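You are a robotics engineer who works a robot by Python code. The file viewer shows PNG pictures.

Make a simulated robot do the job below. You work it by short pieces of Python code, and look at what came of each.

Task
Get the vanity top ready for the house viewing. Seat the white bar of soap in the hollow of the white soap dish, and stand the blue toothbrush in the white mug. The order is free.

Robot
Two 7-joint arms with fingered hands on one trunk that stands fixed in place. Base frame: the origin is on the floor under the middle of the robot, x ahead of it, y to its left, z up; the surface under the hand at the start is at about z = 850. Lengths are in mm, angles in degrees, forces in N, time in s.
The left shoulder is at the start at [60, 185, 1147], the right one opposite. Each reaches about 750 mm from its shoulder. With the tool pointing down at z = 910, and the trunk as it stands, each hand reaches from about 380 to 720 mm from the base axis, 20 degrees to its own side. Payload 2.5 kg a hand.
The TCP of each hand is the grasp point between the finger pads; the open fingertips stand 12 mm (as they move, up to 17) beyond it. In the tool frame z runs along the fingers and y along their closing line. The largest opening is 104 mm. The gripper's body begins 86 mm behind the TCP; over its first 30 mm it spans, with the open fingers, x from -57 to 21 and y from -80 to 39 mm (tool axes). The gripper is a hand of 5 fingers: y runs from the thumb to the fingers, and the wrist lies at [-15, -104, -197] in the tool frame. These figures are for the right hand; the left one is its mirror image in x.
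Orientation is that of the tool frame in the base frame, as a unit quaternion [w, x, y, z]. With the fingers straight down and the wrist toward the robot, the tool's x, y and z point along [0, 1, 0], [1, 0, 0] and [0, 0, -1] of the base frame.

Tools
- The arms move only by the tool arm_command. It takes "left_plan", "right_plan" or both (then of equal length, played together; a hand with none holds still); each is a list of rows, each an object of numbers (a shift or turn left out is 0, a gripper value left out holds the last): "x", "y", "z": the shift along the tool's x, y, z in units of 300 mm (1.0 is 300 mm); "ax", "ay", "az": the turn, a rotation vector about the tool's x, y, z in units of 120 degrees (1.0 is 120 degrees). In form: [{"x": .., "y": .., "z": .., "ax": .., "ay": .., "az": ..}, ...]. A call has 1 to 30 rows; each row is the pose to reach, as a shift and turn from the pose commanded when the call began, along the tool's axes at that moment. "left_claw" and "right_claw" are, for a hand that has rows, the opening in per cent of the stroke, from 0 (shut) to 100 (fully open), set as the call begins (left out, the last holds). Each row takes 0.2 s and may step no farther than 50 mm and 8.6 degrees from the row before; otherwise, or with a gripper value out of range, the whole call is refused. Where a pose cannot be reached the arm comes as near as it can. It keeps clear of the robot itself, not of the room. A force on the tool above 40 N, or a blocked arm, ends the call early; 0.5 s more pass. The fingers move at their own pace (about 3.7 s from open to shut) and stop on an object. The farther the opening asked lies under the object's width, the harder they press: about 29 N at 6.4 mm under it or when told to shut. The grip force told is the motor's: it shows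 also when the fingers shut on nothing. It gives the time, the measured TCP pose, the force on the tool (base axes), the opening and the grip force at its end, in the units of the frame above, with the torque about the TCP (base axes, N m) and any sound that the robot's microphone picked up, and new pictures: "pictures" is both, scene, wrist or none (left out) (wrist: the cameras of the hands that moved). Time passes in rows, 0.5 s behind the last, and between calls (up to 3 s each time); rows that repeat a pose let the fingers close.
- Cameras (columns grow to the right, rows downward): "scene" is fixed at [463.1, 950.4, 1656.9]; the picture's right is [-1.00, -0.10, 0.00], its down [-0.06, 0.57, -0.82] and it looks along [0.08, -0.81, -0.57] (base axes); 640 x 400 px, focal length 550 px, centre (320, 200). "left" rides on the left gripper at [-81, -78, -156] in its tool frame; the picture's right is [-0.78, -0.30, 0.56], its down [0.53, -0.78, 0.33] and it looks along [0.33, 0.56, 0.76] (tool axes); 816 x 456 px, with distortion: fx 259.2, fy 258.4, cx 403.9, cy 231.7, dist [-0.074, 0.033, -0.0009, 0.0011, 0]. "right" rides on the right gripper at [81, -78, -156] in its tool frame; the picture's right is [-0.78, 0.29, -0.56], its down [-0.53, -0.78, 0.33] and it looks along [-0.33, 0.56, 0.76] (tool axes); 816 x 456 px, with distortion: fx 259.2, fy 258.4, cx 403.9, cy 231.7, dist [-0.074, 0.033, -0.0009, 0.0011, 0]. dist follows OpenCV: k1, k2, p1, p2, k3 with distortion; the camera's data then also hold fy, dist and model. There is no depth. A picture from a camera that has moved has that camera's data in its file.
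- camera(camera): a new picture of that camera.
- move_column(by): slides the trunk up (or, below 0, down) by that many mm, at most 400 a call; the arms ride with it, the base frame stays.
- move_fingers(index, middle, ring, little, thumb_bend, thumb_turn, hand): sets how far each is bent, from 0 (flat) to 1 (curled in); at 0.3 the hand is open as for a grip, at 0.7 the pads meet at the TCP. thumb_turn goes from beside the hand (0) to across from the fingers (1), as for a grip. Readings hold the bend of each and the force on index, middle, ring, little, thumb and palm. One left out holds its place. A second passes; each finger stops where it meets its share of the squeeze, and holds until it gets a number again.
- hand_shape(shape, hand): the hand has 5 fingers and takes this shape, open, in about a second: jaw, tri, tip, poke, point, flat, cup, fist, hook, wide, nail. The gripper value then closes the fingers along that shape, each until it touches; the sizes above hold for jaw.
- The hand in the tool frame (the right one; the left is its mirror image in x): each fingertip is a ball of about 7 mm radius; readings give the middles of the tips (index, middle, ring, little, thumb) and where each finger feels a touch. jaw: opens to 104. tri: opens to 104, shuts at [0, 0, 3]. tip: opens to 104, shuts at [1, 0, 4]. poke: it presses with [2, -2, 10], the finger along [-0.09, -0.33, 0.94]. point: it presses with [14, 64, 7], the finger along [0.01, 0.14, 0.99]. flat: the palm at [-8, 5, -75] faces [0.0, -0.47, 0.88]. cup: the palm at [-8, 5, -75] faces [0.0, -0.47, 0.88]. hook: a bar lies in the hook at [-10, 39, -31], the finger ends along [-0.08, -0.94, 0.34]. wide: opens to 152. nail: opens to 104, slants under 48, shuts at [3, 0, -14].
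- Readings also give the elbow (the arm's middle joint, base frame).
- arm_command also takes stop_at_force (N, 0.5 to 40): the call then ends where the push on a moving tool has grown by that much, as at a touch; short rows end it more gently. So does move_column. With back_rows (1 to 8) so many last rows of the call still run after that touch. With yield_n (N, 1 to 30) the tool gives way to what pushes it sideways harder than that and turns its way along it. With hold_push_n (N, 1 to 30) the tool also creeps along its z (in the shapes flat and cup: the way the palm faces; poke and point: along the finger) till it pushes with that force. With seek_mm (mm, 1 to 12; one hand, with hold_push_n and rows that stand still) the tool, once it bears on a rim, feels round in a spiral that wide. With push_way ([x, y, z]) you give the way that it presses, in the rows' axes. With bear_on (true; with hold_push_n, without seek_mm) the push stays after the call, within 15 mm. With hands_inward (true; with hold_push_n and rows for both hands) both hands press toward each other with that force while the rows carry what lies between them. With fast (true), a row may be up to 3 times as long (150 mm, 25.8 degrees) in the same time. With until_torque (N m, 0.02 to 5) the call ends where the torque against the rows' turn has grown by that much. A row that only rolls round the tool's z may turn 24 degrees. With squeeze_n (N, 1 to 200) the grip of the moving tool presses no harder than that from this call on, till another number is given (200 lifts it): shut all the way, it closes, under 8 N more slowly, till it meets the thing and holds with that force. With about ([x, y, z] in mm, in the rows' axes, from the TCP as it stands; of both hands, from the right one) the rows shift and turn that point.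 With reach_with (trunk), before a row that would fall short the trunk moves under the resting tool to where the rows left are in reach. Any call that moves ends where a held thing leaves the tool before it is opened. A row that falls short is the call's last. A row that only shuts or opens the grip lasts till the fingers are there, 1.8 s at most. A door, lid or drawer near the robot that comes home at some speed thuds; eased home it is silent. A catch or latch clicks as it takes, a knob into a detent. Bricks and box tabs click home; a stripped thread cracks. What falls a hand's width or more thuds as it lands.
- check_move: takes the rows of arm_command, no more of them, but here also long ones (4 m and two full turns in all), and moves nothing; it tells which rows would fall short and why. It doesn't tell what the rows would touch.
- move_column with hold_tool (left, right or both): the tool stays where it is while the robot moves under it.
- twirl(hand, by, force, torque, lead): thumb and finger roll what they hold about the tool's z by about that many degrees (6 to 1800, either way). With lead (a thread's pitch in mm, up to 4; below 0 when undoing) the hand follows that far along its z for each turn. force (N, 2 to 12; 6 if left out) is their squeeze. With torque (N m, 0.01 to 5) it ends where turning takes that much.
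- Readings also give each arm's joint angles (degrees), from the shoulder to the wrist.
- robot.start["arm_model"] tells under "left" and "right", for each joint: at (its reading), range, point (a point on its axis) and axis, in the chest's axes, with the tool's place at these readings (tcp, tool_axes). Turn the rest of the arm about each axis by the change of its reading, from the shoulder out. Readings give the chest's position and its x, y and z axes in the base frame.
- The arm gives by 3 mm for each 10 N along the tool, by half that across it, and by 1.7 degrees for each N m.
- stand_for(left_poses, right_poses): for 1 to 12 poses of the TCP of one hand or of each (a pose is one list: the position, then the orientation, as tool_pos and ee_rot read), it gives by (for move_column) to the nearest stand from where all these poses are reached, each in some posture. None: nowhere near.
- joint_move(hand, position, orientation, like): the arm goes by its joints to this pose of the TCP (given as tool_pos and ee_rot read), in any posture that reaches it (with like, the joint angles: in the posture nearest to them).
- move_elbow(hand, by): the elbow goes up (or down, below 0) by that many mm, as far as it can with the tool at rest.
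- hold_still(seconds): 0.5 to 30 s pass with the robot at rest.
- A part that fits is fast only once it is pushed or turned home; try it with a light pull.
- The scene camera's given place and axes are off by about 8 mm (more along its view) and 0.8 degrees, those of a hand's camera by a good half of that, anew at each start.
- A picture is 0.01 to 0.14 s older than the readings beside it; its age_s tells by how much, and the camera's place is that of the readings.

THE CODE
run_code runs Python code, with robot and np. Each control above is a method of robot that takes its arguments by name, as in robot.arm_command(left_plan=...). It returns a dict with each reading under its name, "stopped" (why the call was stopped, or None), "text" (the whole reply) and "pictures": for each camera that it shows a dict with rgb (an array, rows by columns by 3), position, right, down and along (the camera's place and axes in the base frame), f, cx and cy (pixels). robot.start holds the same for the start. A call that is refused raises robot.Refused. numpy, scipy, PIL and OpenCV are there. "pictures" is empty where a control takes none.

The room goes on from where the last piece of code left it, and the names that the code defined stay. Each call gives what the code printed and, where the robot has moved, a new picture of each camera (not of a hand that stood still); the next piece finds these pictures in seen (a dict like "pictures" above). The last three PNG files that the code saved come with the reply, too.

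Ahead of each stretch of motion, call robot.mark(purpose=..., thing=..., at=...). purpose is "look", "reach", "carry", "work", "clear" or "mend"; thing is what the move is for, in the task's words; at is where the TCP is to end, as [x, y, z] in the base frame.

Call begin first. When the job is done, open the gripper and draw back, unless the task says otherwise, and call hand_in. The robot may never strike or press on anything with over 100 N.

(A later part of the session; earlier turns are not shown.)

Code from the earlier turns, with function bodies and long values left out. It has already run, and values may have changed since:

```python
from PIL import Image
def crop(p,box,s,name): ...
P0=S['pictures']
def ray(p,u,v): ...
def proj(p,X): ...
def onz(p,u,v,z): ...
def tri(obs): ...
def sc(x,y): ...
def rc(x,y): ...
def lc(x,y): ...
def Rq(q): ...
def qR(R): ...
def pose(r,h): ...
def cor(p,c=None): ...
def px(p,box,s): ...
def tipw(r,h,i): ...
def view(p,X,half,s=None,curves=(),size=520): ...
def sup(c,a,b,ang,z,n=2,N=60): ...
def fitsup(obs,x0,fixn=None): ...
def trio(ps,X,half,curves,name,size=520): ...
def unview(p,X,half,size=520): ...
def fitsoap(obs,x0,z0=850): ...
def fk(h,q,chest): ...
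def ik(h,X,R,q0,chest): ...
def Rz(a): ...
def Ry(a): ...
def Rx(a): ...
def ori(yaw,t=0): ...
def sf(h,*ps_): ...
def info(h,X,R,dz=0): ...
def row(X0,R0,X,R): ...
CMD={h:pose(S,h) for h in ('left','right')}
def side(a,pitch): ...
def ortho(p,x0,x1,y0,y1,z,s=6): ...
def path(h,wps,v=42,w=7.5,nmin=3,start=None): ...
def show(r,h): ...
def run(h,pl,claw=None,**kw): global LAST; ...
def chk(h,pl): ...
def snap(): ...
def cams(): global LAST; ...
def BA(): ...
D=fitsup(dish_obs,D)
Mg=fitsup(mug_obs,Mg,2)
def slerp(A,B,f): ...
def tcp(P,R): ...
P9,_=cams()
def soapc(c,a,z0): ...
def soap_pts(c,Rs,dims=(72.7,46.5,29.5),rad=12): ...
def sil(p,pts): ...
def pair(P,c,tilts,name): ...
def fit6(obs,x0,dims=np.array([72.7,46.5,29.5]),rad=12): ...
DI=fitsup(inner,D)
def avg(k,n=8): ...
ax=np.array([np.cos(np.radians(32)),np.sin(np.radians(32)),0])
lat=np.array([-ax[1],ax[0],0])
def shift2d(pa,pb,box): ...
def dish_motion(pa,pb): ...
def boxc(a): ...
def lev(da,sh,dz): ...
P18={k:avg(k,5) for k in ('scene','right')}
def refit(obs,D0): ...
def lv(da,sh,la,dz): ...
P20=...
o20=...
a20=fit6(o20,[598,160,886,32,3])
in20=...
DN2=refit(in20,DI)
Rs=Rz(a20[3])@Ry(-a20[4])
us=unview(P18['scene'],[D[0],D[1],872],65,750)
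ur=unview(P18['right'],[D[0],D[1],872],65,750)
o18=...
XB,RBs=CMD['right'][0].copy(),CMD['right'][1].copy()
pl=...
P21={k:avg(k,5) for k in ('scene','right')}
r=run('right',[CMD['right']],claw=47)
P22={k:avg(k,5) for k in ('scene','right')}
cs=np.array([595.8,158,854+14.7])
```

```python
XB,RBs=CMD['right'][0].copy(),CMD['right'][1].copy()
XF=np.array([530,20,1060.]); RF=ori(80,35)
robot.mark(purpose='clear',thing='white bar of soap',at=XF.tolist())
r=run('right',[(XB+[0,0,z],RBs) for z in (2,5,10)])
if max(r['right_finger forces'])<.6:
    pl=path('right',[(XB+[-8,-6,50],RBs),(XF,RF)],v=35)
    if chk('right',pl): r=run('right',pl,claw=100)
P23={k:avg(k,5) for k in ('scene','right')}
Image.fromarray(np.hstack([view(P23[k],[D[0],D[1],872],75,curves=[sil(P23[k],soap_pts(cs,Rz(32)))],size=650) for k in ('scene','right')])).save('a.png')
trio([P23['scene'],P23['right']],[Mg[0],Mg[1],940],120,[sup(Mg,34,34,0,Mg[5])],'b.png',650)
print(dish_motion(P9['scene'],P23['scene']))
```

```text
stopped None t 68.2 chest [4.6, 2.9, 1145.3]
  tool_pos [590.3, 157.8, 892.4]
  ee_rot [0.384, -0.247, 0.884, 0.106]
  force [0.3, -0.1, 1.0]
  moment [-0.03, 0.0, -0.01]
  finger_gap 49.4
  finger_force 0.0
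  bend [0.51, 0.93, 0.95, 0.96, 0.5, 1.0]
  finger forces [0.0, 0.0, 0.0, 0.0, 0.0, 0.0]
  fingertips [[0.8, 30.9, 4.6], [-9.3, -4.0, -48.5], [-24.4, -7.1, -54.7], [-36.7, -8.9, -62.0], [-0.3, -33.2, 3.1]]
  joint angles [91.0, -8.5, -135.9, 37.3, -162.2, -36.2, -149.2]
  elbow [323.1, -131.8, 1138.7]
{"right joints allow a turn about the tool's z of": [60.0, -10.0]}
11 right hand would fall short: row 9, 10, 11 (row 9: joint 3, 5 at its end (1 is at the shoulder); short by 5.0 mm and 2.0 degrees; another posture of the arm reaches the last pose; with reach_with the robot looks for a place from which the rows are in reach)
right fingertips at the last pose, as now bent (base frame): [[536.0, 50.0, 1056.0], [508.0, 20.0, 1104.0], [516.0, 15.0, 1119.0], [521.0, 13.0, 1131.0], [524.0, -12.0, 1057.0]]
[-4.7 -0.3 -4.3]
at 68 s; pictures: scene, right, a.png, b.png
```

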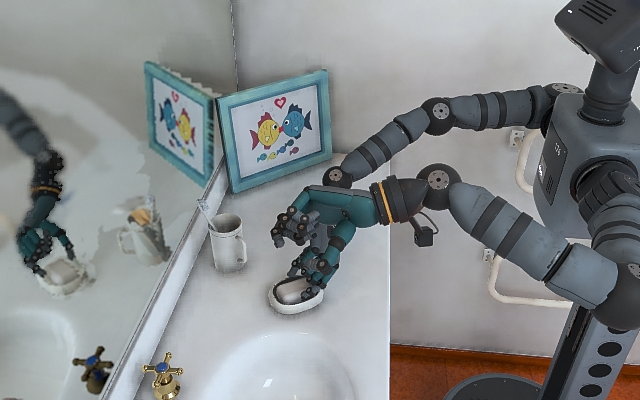

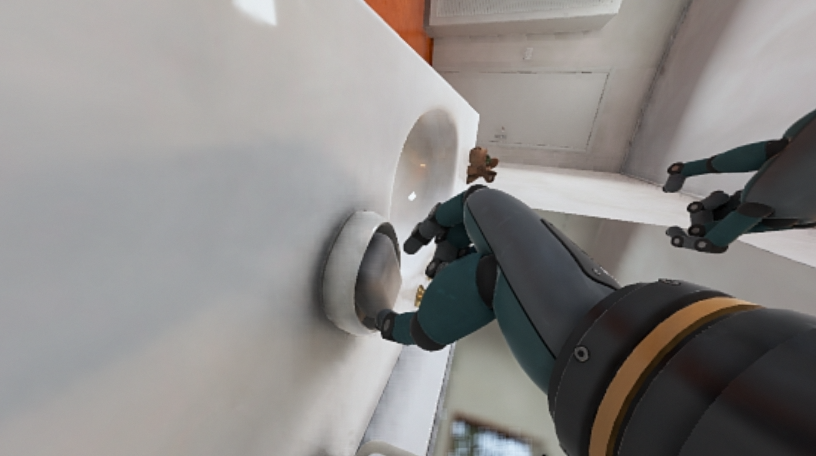

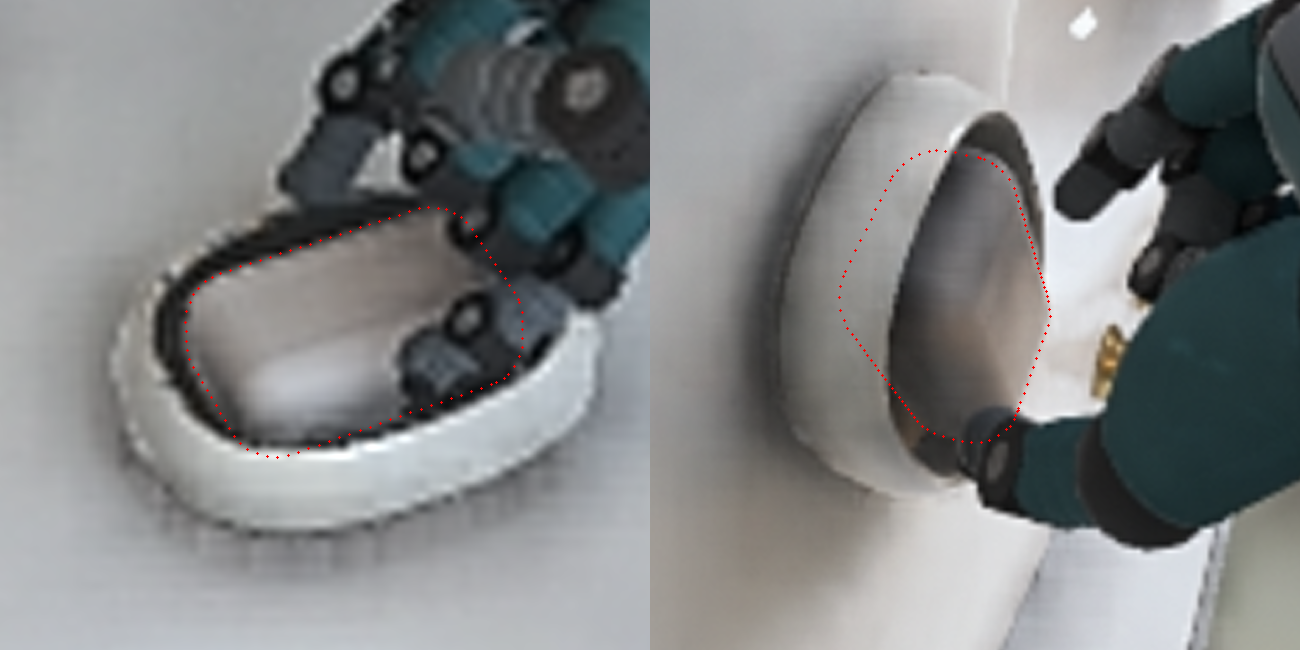

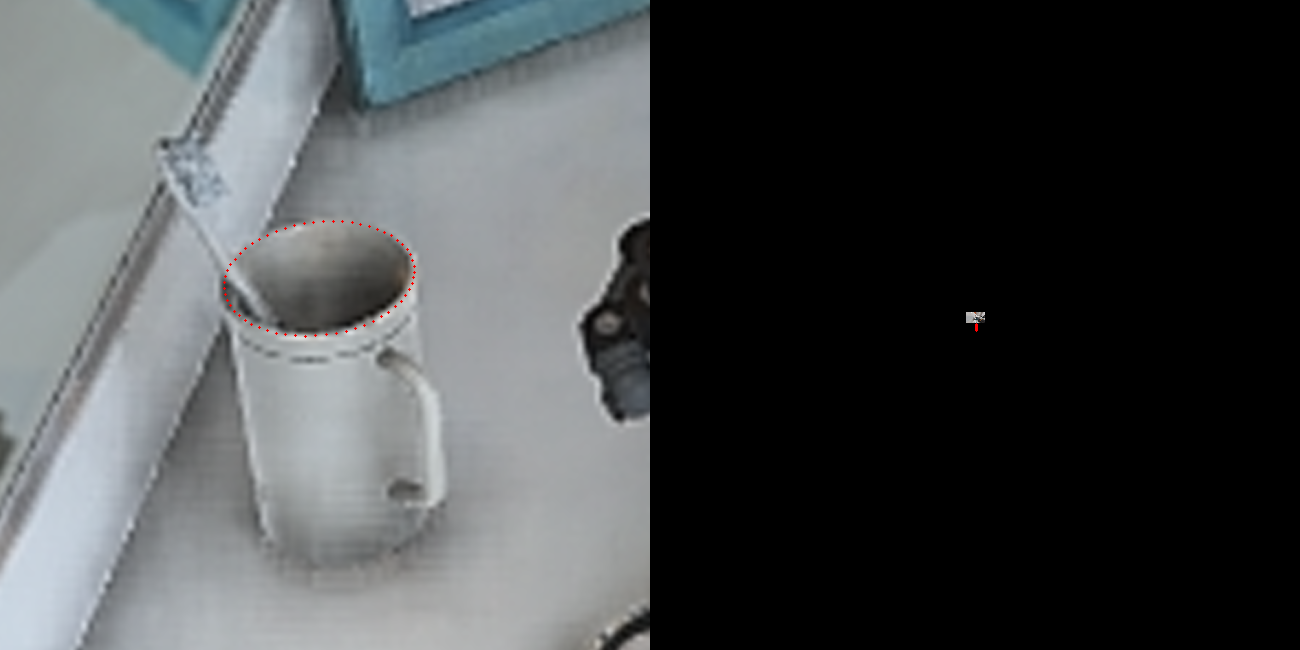

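```python
for XF,RF in [(np.array([540,-60,1040.]),ori(55,42)),(np.array([560,-40,1010.]),ori(60,50)),(np.array([560,60,1010.]),ori(100,52))]:
    pl=path('right',[(XB+[-5,-6,50],RBs),(XF,RF)],v=35,w=6.5)
    if chk('right',pl):
        robot.mark(purpose='clear',thing='white bar of soap',at=XF.tolist())
        r=run('right',pl,claw=100); break
P24={k:avg(k,5) for k in ('scene','right')}
Image.fromarray(np.hstack([view(P['scene'],[670,115,905],150,size=700) for P in (P0,P24)])).save('a.png')
print(dish_motion(P9['scene'],P24['scene']))
```

```text
15 every row is in reach
right fingertips at the last pose, as now bent (base frame): [[558.0, -36.0, 1036.0], [515.0, -48.0, 1081.0], [519.0, -55.0, 1097.0], [521.0, -58.0, 1109.0], [521.0, -88.0, 1037.0]]
stopped None t 72.1 chest [4.2, 1.6, 1146.0]
  tool_pos [538.6, -60.1, 1039.6]
  ee_rot [0.342, 0.279, 0.891, -0.107]
  force [0.5, 0.3, 0.4]
  moment [0.03, 0.0, 0.02]
  finger_gap 99.0
  finger_force 0.0
  bend [0.3, 0.93, 0.95, 0.96, 0.34, 0.98]
  finger forces [0.0, 0.1, 0.1, 0.0, 0.0, 0.1]
  fingertips [[-0.9, 58.8, 2.3], [-9.3, -4.0, -48.5], [-24.4, -7.1, -54.7], [-36.7, -8.9, -62.0], [0.3, -58.9, 2.1]]
  joint angles [133.6, 22.1, -132.4, 109.3, -122.1, 40.9, -141.1]
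  elbow [256.3, -271.7, 1313.8]
{"right joints allow a turn about the tool's z of": [170.0, -10.0]}
[-4.7 -0.6 -2.5]
at 72 s; pictures: scene, right, a.png
```

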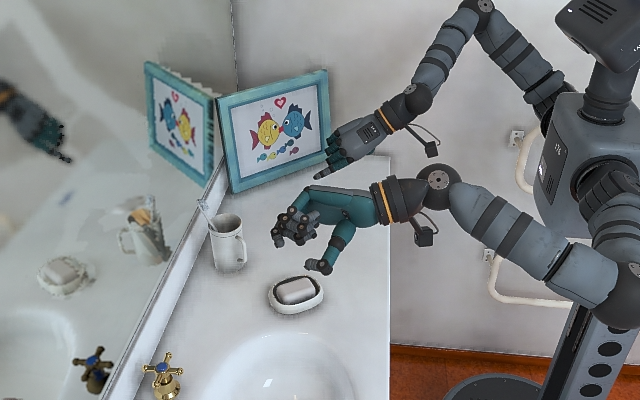

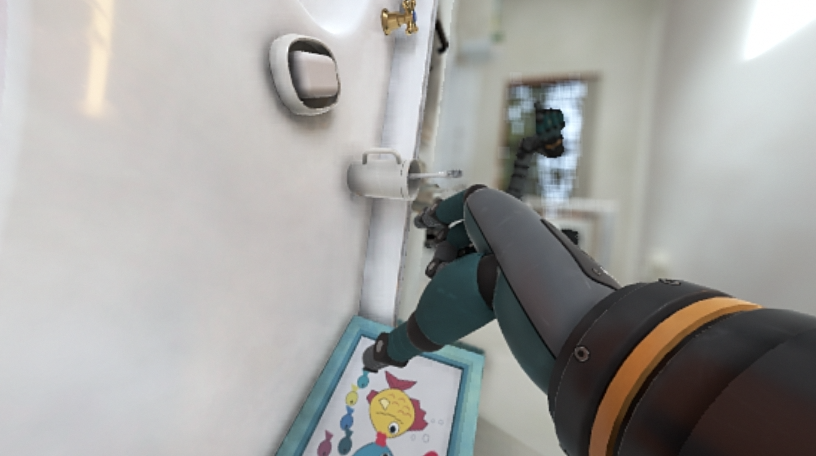

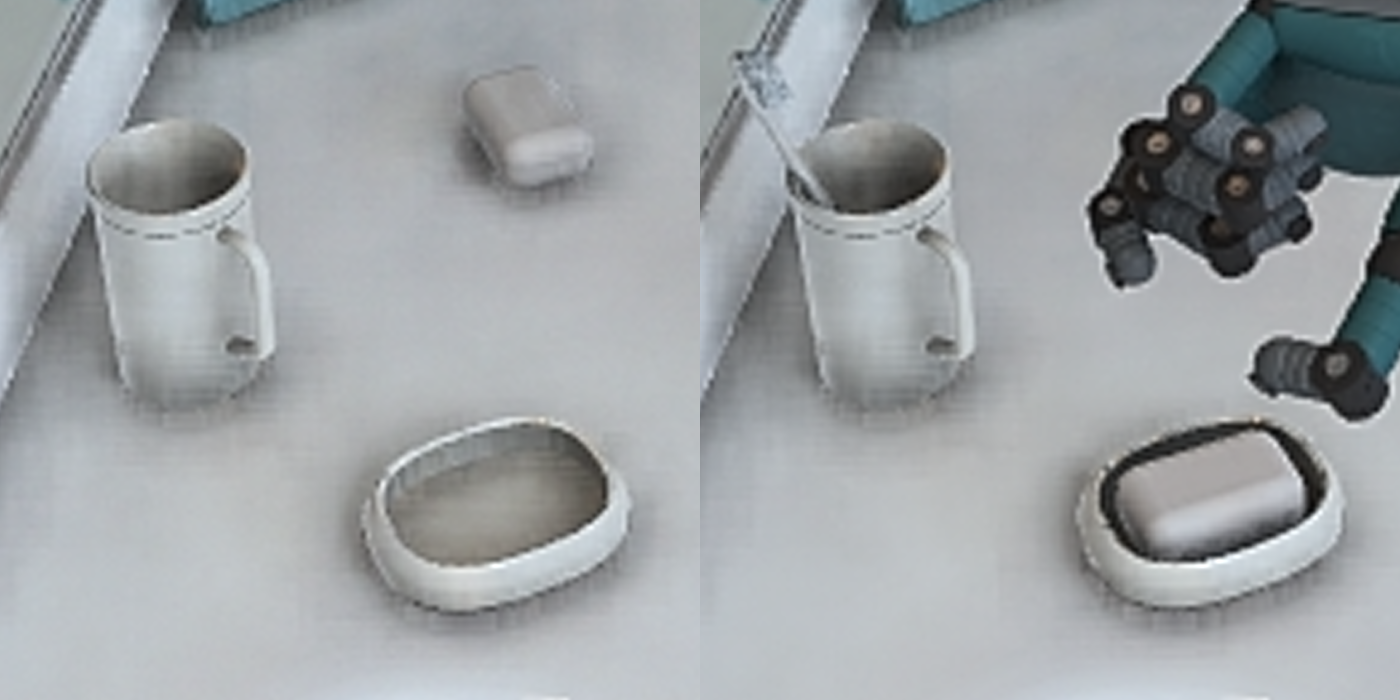

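Request:
hand_in()

```text
Handed in.
```

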